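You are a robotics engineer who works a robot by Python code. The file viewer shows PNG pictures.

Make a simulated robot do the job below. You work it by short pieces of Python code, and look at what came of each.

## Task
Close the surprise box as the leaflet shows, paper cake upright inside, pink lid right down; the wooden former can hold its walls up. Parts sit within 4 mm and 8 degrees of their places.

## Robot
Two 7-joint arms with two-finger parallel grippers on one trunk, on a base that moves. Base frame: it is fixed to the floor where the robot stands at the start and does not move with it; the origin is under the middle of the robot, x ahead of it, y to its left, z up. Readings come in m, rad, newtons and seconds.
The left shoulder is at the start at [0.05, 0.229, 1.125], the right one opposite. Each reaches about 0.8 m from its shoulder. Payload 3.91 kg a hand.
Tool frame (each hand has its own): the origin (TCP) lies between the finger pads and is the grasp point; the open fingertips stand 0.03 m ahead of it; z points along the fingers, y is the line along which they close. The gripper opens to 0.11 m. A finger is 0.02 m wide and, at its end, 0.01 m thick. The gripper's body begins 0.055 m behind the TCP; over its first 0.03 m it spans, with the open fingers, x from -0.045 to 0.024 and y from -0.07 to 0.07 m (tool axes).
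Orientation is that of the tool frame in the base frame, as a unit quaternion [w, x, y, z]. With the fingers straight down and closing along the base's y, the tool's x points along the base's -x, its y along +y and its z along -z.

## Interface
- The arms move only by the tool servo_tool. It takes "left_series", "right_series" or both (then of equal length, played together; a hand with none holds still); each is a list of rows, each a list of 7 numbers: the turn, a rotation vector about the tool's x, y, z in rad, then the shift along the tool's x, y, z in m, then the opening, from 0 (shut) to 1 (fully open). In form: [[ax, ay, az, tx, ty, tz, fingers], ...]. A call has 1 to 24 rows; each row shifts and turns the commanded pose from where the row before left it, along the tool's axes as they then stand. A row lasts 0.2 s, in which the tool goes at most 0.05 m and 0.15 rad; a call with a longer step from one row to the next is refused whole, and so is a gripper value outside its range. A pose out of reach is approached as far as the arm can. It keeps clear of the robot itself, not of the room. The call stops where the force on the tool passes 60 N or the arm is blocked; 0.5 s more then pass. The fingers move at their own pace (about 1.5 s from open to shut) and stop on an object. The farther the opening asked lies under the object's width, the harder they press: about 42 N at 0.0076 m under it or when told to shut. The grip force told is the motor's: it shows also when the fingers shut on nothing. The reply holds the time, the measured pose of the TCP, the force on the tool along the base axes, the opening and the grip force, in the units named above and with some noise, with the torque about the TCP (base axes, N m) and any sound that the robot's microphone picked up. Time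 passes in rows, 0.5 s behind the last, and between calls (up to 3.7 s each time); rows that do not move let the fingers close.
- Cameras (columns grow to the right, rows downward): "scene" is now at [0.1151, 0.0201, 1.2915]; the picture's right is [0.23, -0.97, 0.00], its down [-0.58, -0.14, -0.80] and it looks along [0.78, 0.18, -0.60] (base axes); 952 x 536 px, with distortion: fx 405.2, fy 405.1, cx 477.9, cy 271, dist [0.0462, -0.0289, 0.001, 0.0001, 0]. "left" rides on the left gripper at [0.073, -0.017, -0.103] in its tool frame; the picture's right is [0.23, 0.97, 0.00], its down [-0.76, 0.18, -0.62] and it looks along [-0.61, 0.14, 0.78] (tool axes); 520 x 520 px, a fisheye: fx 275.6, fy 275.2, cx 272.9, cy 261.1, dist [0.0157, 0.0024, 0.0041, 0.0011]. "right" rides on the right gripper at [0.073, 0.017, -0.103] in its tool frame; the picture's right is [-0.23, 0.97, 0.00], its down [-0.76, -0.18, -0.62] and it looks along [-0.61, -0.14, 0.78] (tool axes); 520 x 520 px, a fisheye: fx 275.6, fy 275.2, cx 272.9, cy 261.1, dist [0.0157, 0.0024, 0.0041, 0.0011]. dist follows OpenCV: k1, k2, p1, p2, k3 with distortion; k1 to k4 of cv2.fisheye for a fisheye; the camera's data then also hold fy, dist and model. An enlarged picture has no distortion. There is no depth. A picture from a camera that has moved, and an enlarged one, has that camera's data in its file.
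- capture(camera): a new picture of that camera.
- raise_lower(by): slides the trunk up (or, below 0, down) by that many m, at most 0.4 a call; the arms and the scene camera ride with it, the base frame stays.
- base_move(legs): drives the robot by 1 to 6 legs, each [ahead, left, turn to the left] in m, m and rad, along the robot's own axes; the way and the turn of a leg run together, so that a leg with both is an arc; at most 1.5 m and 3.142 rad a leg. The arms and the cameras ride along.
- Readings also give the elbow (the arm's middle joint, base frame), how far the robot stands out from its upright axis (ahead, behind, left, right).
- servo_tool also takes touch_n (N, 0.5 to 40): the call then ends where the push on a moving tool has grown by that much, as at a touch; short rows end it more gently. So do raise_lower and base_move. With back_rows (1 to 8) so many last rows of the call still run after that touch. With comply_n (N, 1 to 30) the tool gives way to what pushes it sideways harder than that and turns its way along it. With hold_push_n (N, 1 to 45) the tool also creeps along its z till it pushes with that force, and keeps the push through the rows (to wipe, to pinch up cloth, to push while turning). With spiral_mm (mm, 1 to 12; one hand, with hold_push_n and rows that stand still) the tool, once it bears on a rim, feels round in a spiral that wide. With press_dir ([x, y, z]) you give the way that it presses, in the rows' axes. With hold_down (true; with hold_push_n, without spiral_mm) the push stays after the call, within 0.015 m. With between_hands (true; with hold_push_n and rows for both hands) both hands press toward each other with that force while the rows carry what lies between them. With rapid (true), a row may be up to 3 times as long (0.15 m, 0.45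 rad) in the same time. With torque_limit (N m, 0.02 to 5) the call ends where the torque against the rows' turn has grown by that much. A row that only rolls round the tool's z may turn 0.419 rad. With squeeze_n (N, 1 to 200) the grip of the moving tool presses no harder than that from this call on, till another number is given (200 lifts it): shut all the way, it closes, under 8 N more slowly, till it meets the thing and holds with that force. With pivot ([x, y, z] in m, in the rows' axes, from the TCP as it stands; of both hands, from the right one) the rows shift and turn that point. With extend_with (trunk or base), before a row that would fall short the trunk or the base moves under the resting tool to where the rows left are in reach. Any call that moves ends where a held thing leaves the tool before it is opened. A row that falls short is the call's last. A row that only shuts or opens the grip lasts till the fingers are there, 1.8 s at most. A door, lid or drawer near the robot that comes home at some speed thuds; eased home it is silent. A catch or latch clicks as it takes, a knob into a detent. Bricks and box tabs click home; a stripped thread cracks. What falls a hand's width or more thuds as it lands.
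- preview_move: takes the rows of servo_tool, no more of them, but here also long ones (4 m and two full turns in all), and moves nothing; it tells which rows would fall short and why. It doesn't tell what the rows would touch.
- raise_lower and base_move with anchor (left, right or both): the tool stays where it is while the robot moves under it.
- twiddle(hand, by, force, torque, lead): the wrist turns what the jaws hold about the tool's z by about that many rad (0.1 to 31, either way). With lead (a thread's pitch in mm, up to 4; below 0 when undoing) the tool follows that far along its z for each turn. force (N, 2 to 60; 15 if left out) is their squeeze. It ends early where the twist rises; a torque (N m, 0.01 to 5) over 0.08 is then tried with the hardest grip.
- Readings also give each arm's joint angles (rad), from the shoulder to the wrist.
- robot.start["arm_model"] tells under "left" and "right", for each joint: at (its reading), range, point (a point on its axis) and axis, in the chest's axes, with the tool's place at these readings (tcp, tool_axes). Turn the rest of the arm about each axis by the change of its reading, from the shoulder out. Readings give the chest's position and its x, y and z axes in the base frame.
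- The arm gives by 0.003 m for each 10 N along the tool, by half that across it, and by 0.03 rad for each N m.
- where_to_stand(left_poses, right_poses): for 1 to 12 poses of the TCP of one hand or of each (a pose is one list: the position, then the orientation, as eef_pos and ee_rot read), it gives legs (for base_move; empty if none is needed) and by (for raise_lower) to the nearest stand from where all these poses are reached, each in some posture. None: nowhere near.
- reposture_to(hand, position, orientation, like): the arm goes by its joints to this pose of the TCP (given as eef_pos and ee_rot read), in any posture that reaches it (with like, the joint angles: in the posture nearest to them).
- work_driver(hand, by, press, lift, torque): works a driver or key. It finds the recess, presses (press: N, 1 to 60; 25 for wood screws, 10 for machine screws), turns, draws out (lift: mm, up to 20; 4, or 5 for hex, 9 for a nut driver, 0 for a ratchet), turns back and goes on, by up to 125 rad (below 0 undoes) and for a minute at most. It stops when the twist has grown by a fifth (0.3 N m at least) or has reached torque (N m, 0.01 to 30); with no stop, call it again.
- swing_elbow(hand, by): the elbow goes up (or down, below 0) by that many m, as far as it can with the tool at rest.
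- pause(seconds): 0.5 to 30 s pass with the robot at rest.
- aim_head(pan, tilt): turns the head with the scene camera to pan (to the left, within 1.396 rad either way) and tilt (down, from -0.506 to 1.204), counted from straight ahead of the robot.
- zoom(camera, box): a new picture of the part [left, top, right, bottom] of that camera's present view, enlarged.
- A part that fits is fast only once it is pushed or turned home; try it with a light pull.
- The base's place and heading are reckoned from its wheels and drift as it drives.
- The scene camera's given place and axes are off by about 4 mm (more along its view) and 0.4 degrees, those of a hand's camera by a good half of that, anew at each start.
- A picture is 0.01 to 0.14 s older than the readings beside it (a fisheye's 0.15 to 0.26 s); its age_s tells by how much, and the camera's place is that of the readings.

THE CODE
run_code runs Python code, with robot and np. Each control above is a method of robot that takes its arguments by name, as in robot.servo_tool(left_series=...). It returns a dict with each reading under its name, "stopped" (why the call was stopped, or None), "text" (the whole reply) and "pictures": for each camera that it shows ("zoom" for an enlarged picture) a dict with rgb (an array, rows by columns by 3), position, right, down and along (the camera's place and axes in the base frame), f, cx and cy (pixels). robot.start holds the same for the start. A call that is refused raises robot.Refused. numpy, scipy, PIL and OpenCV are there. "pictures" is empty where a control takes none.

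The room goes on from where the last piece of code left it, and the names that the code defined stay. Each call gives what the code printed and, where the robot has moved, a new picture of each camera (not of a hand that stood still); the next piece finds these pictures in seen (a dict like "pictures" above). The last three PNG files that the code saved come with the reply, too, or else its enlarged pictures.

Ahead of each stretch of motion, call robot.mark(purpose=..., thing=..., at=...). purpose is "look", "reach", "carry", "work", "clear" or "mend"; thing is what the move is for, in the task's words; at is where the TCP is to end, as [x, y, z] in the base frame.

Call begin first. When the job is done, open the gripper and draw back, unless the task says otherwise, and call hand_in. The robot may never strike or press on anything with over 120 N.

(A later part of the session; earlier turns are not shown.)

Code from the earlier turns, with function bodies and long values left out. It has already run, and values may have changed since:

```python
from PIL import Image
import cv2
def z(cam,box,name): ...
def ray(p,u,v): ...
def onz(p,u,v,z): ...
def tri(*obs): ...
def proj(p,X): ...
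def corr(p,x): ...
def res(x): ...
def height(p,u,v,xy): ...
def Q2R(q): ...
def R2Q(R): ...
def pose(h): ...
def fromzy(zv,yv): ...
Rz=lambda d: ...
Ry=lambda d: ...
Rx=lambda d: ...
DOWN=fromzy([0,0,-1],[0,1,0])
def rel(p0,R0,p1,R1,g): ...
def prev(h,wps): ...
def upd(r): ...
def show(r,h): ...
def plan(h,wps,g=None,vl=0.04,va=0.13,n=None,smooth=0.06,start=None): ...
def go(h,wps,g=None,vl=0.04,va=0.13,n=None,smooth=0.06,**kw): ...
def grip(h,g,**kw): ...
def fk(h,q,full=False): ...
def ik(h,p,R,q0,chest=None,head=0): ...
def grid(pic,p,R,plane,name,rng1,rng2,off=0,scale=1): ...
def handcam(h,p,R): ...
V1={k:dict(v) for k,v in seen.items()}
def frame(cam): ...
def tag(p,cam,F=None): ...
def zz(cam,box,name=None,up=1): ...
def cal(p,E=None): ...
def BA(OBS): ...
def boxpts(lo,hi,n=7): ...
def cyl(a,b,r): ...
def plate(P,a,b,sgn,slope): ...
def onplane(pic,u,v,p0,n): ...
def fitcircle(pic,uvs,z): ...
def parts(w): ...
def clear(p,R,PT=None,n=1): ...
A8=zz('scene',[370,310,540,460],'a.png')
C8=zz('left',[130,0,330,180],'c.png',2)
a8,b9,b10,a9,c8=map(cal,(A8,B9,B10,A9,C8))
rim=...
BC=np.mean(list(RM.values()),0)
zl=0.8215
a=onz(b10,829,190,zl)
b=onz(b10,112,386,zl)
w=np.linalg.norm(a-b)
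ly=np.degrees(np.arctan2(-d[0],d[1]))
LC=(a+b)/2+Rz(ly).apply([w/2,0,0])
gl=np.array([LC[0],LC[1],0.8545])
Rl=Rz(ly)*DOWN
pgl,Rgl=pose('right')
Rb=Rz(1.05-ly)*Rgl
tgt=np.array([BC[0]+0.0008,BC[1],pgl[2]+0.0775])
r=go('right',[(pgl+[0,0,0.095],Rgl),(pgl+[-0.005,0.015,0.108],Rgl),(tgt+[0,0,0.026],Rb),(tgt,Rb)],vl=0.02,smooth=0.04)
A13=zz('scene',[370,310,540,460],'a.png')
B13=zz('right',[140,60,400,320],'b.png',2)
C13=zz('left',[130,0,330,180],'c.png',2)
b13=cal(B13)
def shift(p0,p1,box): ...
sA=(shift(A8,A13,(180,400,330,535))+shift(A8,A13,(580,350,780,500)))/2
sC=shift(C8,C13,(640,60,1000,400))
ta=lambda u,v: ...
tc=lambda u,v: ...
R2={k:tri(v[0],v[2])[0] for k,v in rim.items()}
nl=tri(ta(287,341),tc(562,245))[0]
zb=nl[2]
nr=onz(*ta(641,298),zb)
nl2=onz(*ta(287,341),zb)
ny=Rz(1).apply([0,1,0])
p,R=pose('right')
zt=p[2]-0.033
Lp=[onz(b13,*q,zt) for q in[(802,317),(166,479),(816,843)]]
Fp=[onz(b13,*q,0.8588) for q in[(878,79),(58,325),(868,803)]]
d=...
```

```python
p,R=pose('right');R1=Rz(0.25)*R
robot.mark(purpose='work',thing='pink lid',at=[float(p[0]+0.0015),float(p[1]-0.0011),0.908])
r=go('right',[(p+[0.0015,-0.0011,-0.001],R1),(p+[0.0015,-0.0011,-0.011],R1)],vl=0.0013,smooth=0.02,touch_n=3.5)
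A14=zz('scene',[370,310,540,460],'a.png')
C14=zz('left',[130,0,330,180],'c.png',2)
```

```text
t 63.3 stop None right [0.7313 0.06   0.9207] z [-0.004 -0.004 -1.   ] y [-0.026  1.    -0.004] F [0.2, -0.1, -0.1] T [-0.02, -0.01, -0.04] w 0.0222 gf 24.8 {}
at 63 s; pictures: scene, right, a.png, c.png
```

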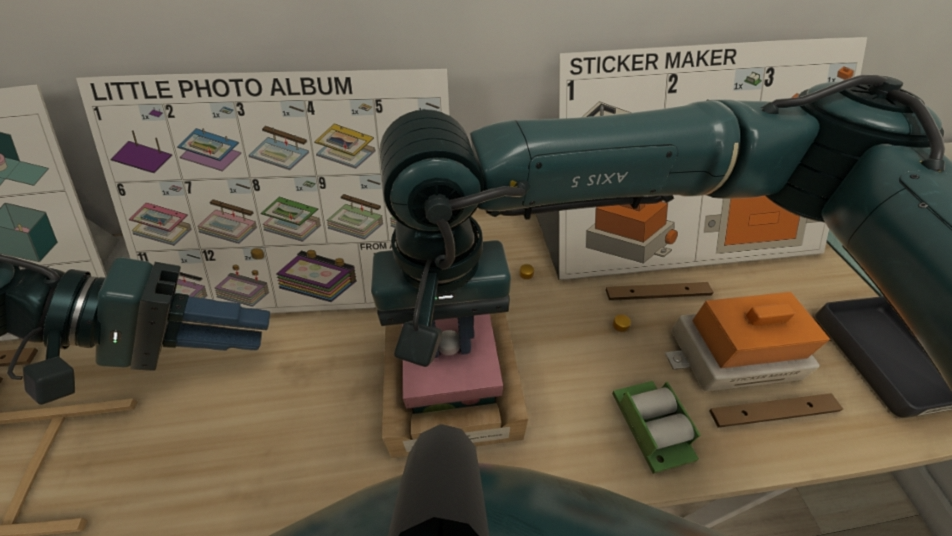

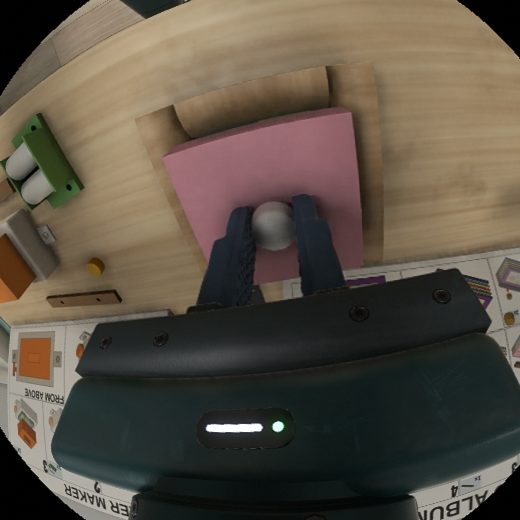

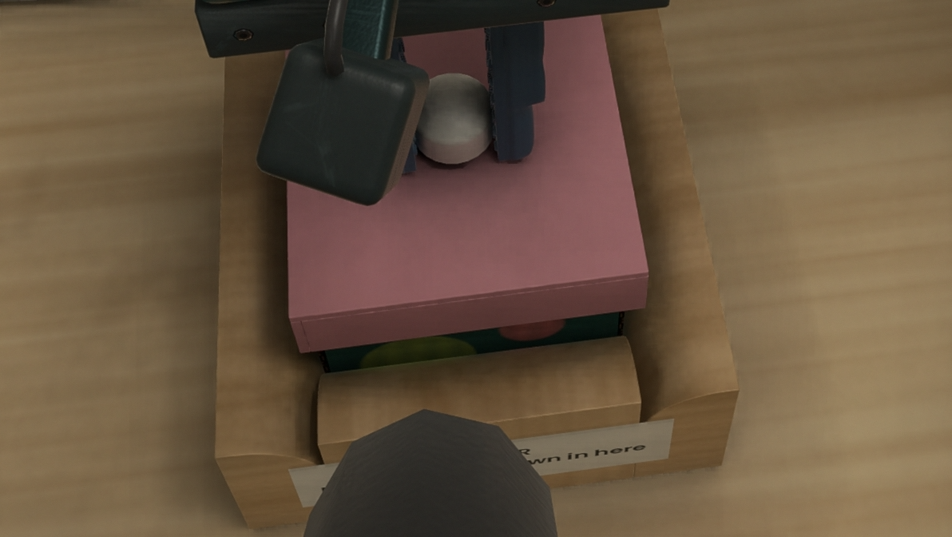

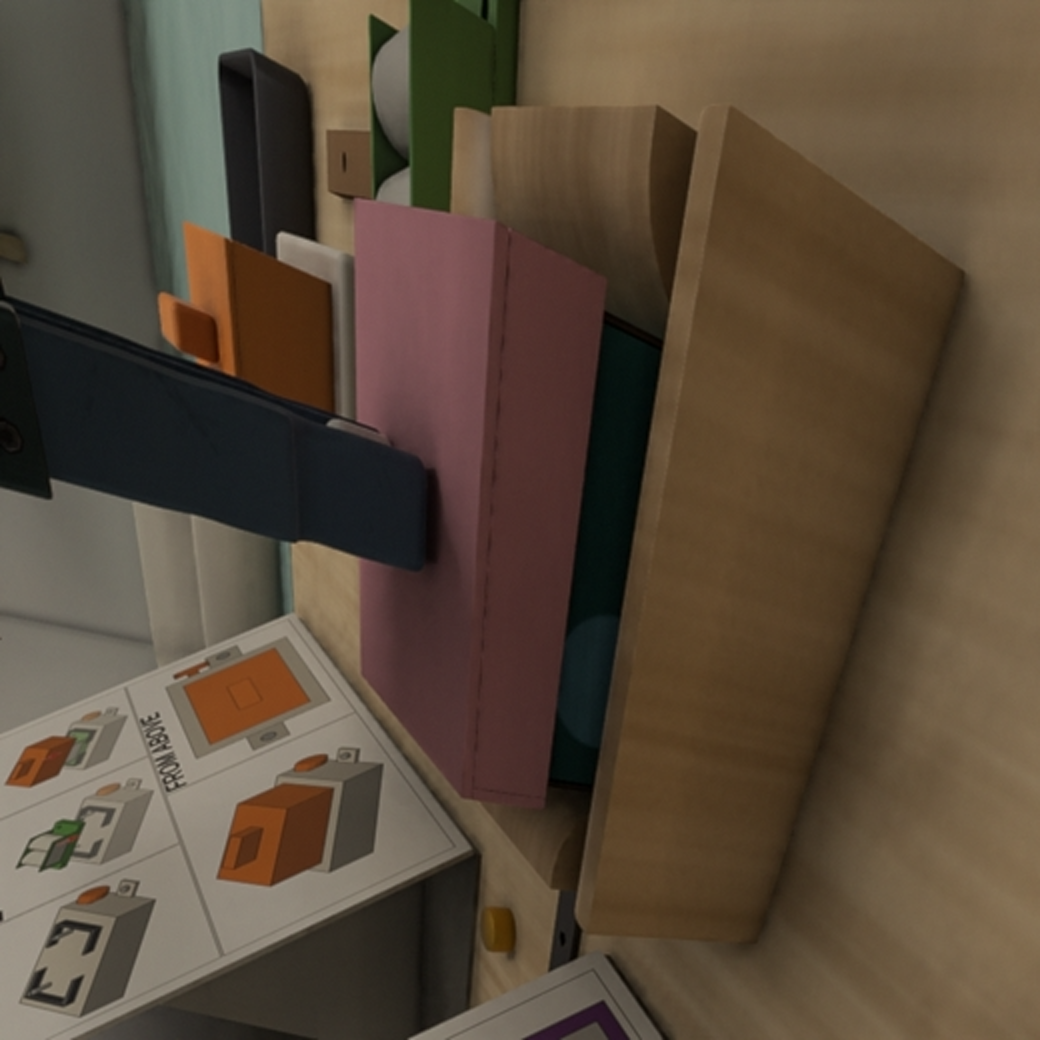

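```python
p,R=pose('right')
r=go('right',[(p+[0,0.0002,-0.018],R)],vl=0.0018,touch_n=8)
A15=zz('scene',[370,310,540,460],'a.png')
C15=zz('left',[130,0,330,180],'c.png',2)
```

```text
t 66.2 stop stopped in row 12 (right hand): the force on the tool changed by as much as was asked; the commanded pose now lies on the row's line, as far along as the tool got right [0.7316 0.06   0.9086] z [-0.002 -0.002 -1.   ] y [-0.026  1.    -0.002] F [-1.0, -0.1, 0.9] T [0.04, -0.04, 0.0] w 0.0222 gf 24.4 {}
at 66 s; pictures: scene, right, a.png, c.png
```

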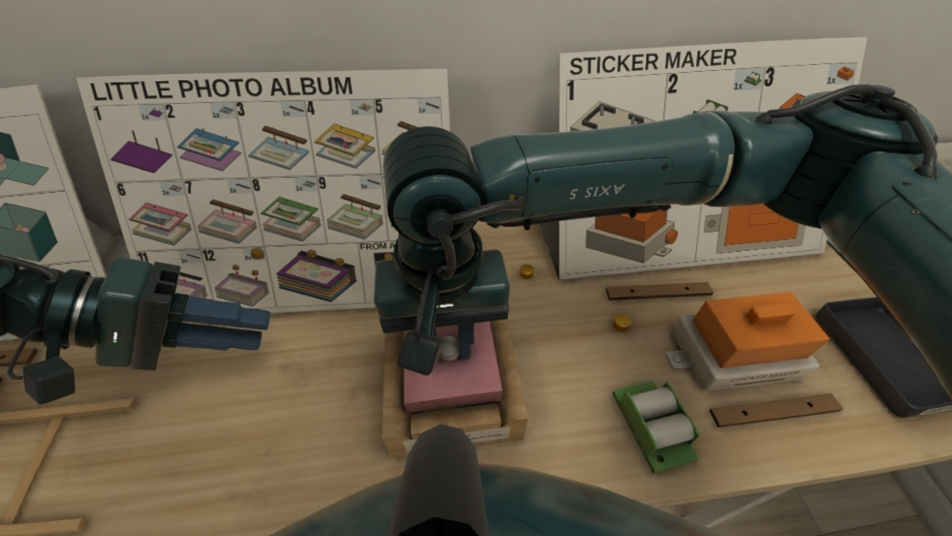

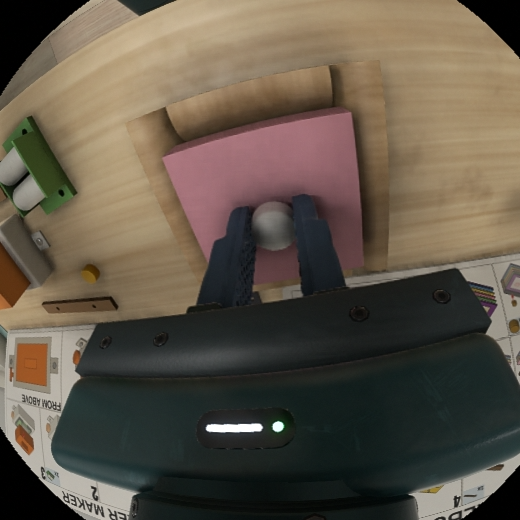

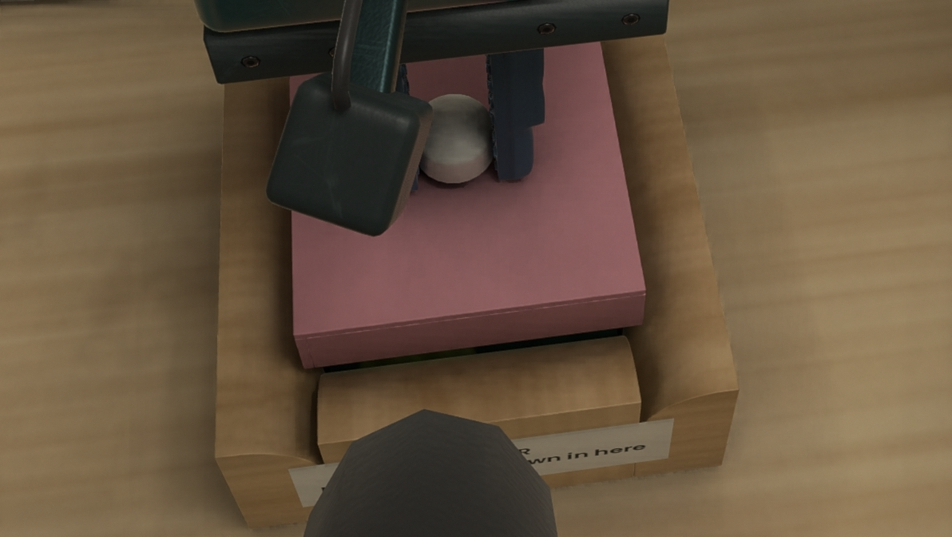

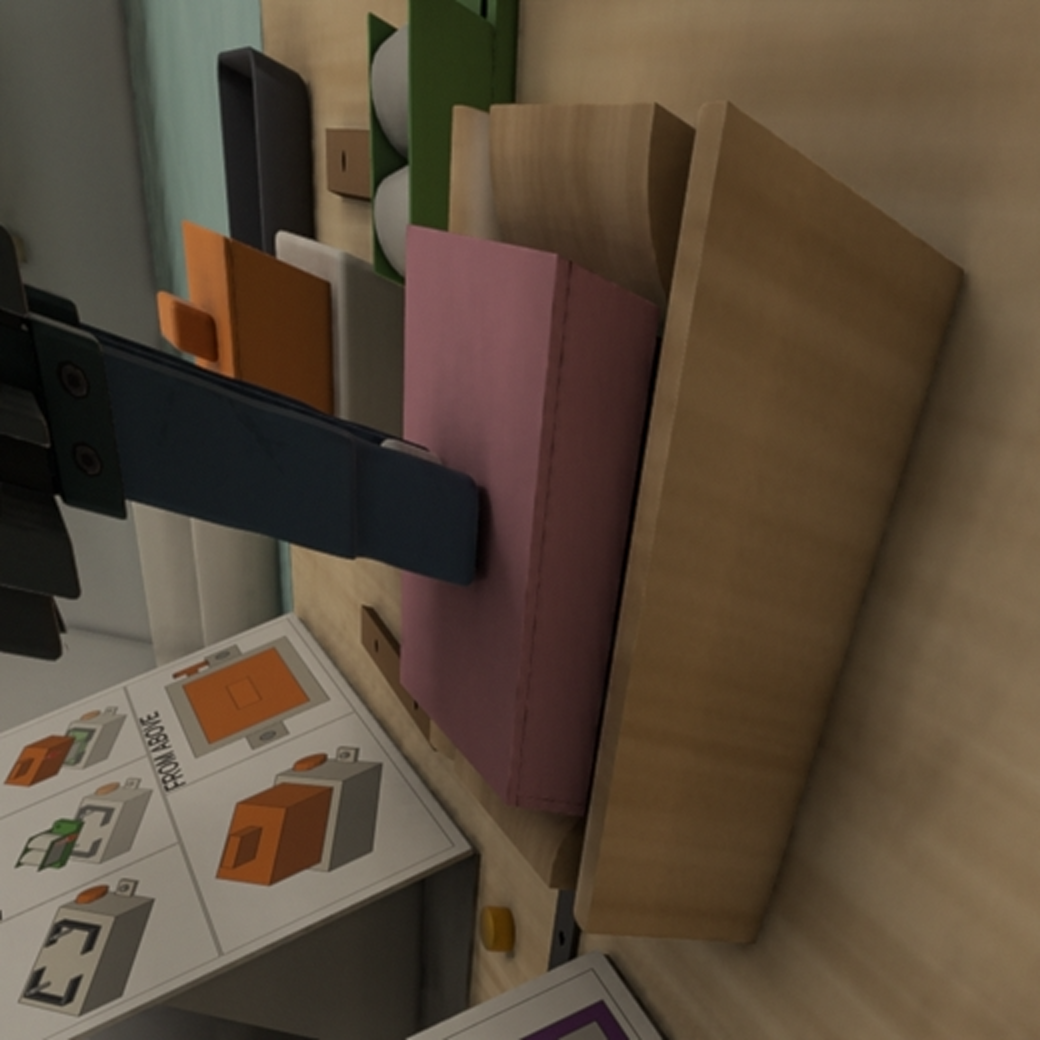

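```python
p,R=pose('right')
end=p+[0.0,-0.13,0.13]
robot.mark(purpose='clear',thing='pink lid',at=[float(v) for v in end])
r=grip('right',0.42)
r=go('right',[(p+[0,0,0.06],R),(end,R)],g=0.7,vl=0.025)
A16=zz('scene',[370,300,540,460],'a.png')
C16=zz('left',[130,0,330,180],'c.png',2)
dif=cv2.absdiff(robot.capture(camera='scene')['pictures']['scene']['rgb'],V1['scene']['rgb']);Image.fromarray(np.clip(dif.astype(int)*2,0,255).astype(np.uint8)).save('b.png')
```

```text
t 67.0 stop None right [0.7315 0.0599 0.9085] z [-0.002 -0.002 -1.   ] y [-0.026  1.    -0.002] F [-0.8, 0.5, -0.6] T [0.0, 0.01, -0.03] w 0.0465 gf 0.1 {}
t 69.6 stop None right [ 0.7318 -0.07    1.0379] z [-0.002  0.002 -1.   ] y [-0.024  1.     0.002] F [-0.5, 0.0, 0.3] T [0.04, 0.01, -0.02] w 0.0771 gf 0.0 {}
at 70 s; pictures: scene, right, a.png, c.png, b.png
```

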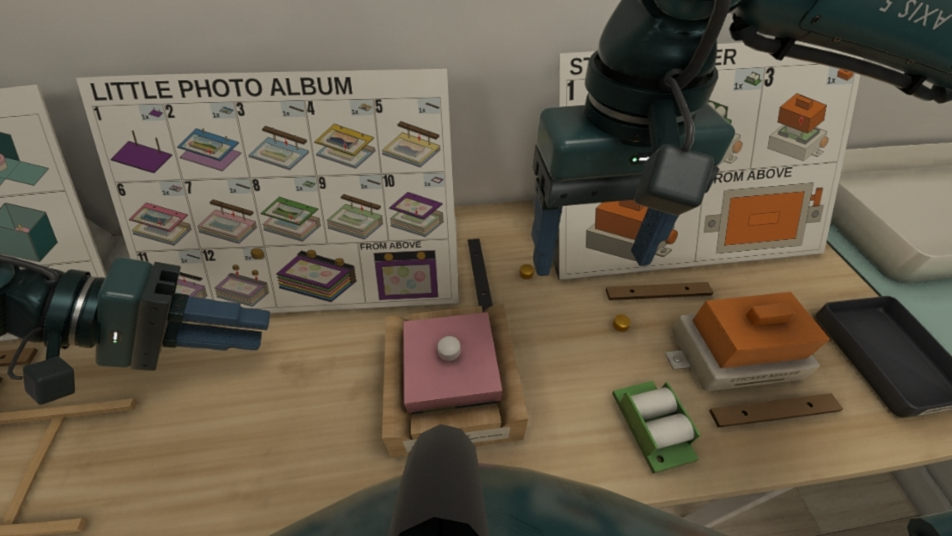

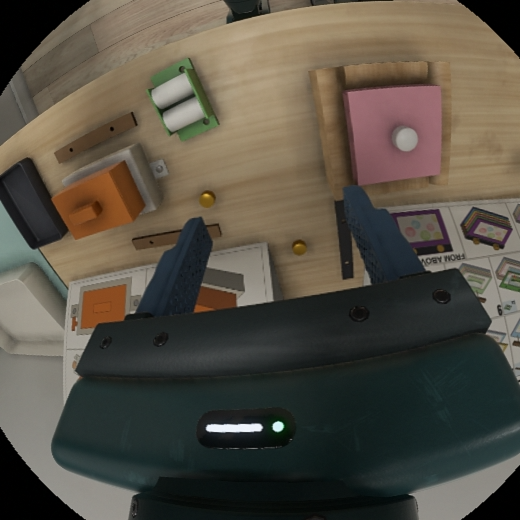

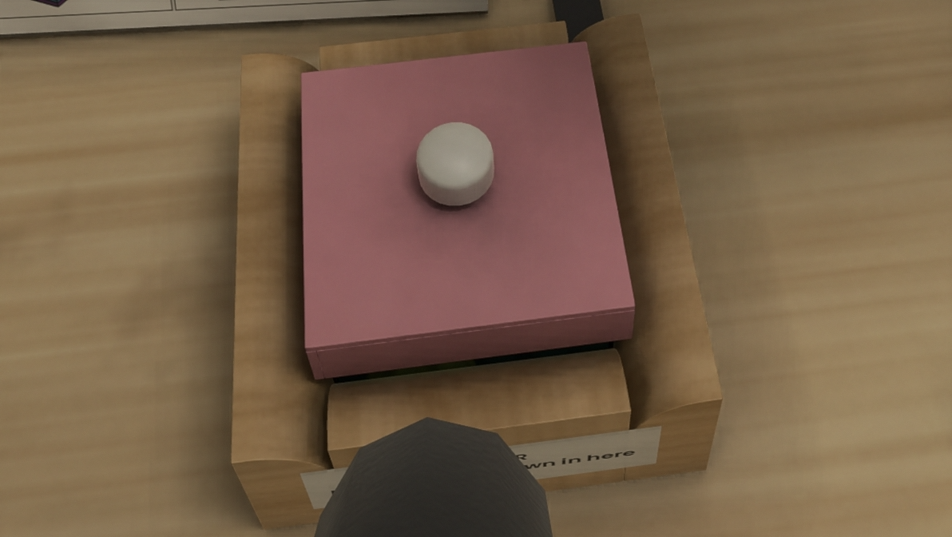

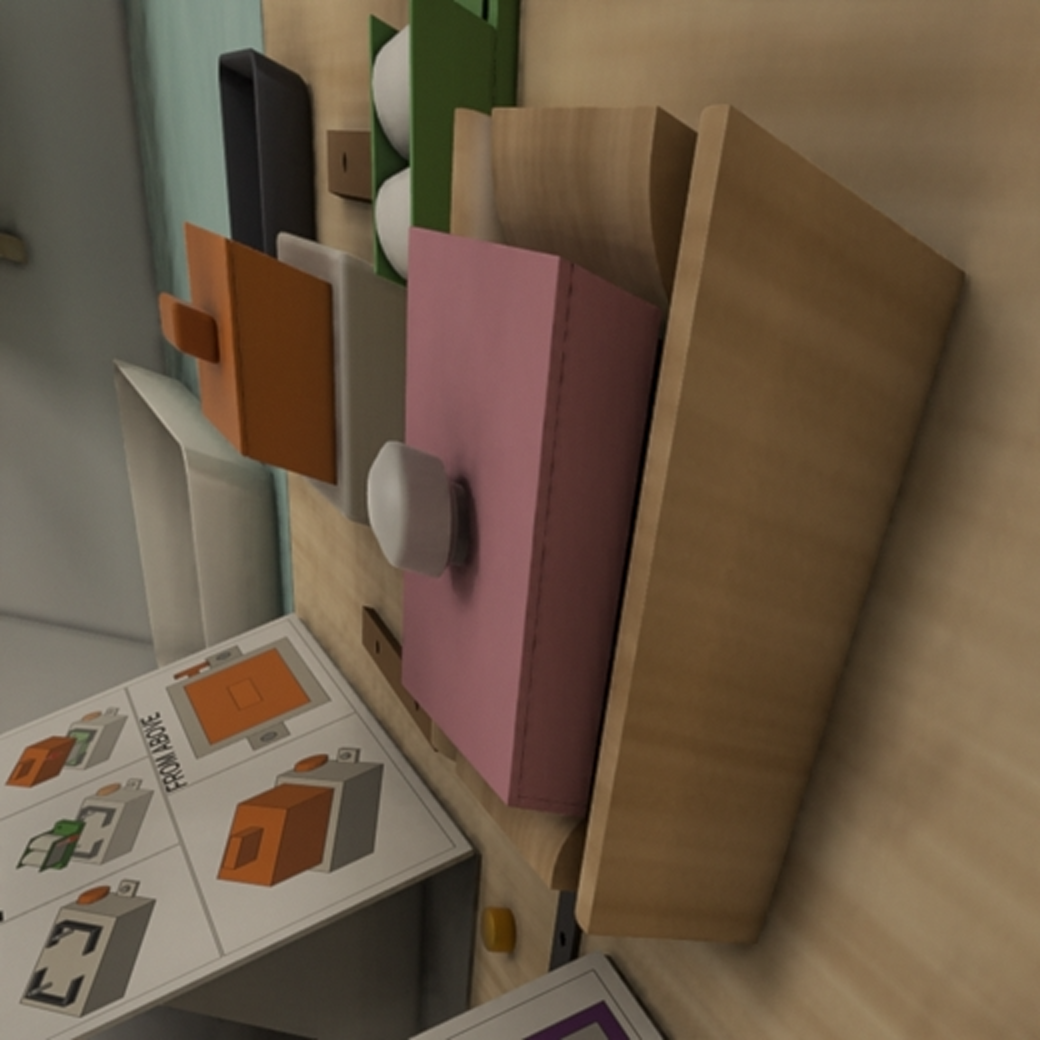

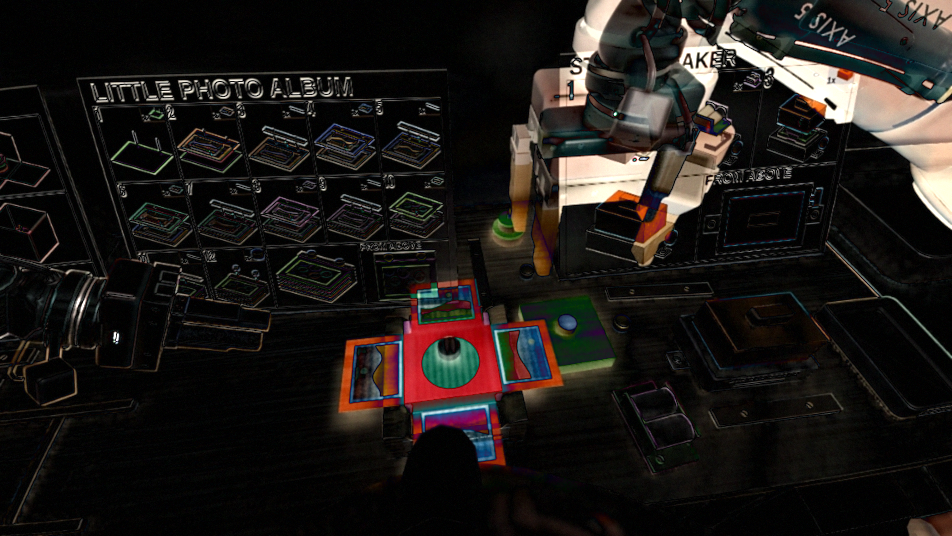

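```python
a,c_=cal(A16),cal(C16)
T=[tri((a,*u),(c_,*v))[0] for u,v in[((306,347),(559,256)),((634,304),(411,228)),((586,43),(401,681)),((301,73),(508,805))]]
print(np.array(T),np.mean(T,0),'rim',np.mean(list(R2.values()),0))
d=T[0]-T[1];print('yaw',np.degrees(np.arctan2(-d[0],d[1])),'plate',np.linalg.norm(onplane(c_,559,256,T[0],ny)-onplane(c_,572,263,T[0],ny)))
```

```text
[[0.6792 0.1083 0.8764]
 [0.6819 0.0098 0.8759]
 [0.7791 0.0124 0.8768]
 [0.7775 0.111  0.8766]] [0.7294 0.0604 0.8764] rim [0.7289 0.0603 0.8733]
yaw 1.5681975215350497 plate 0.002705941085072854
at 70 s; pictures: none, as the robot has not moved
```

Request:
hand_in()

```text
Handed in.
```

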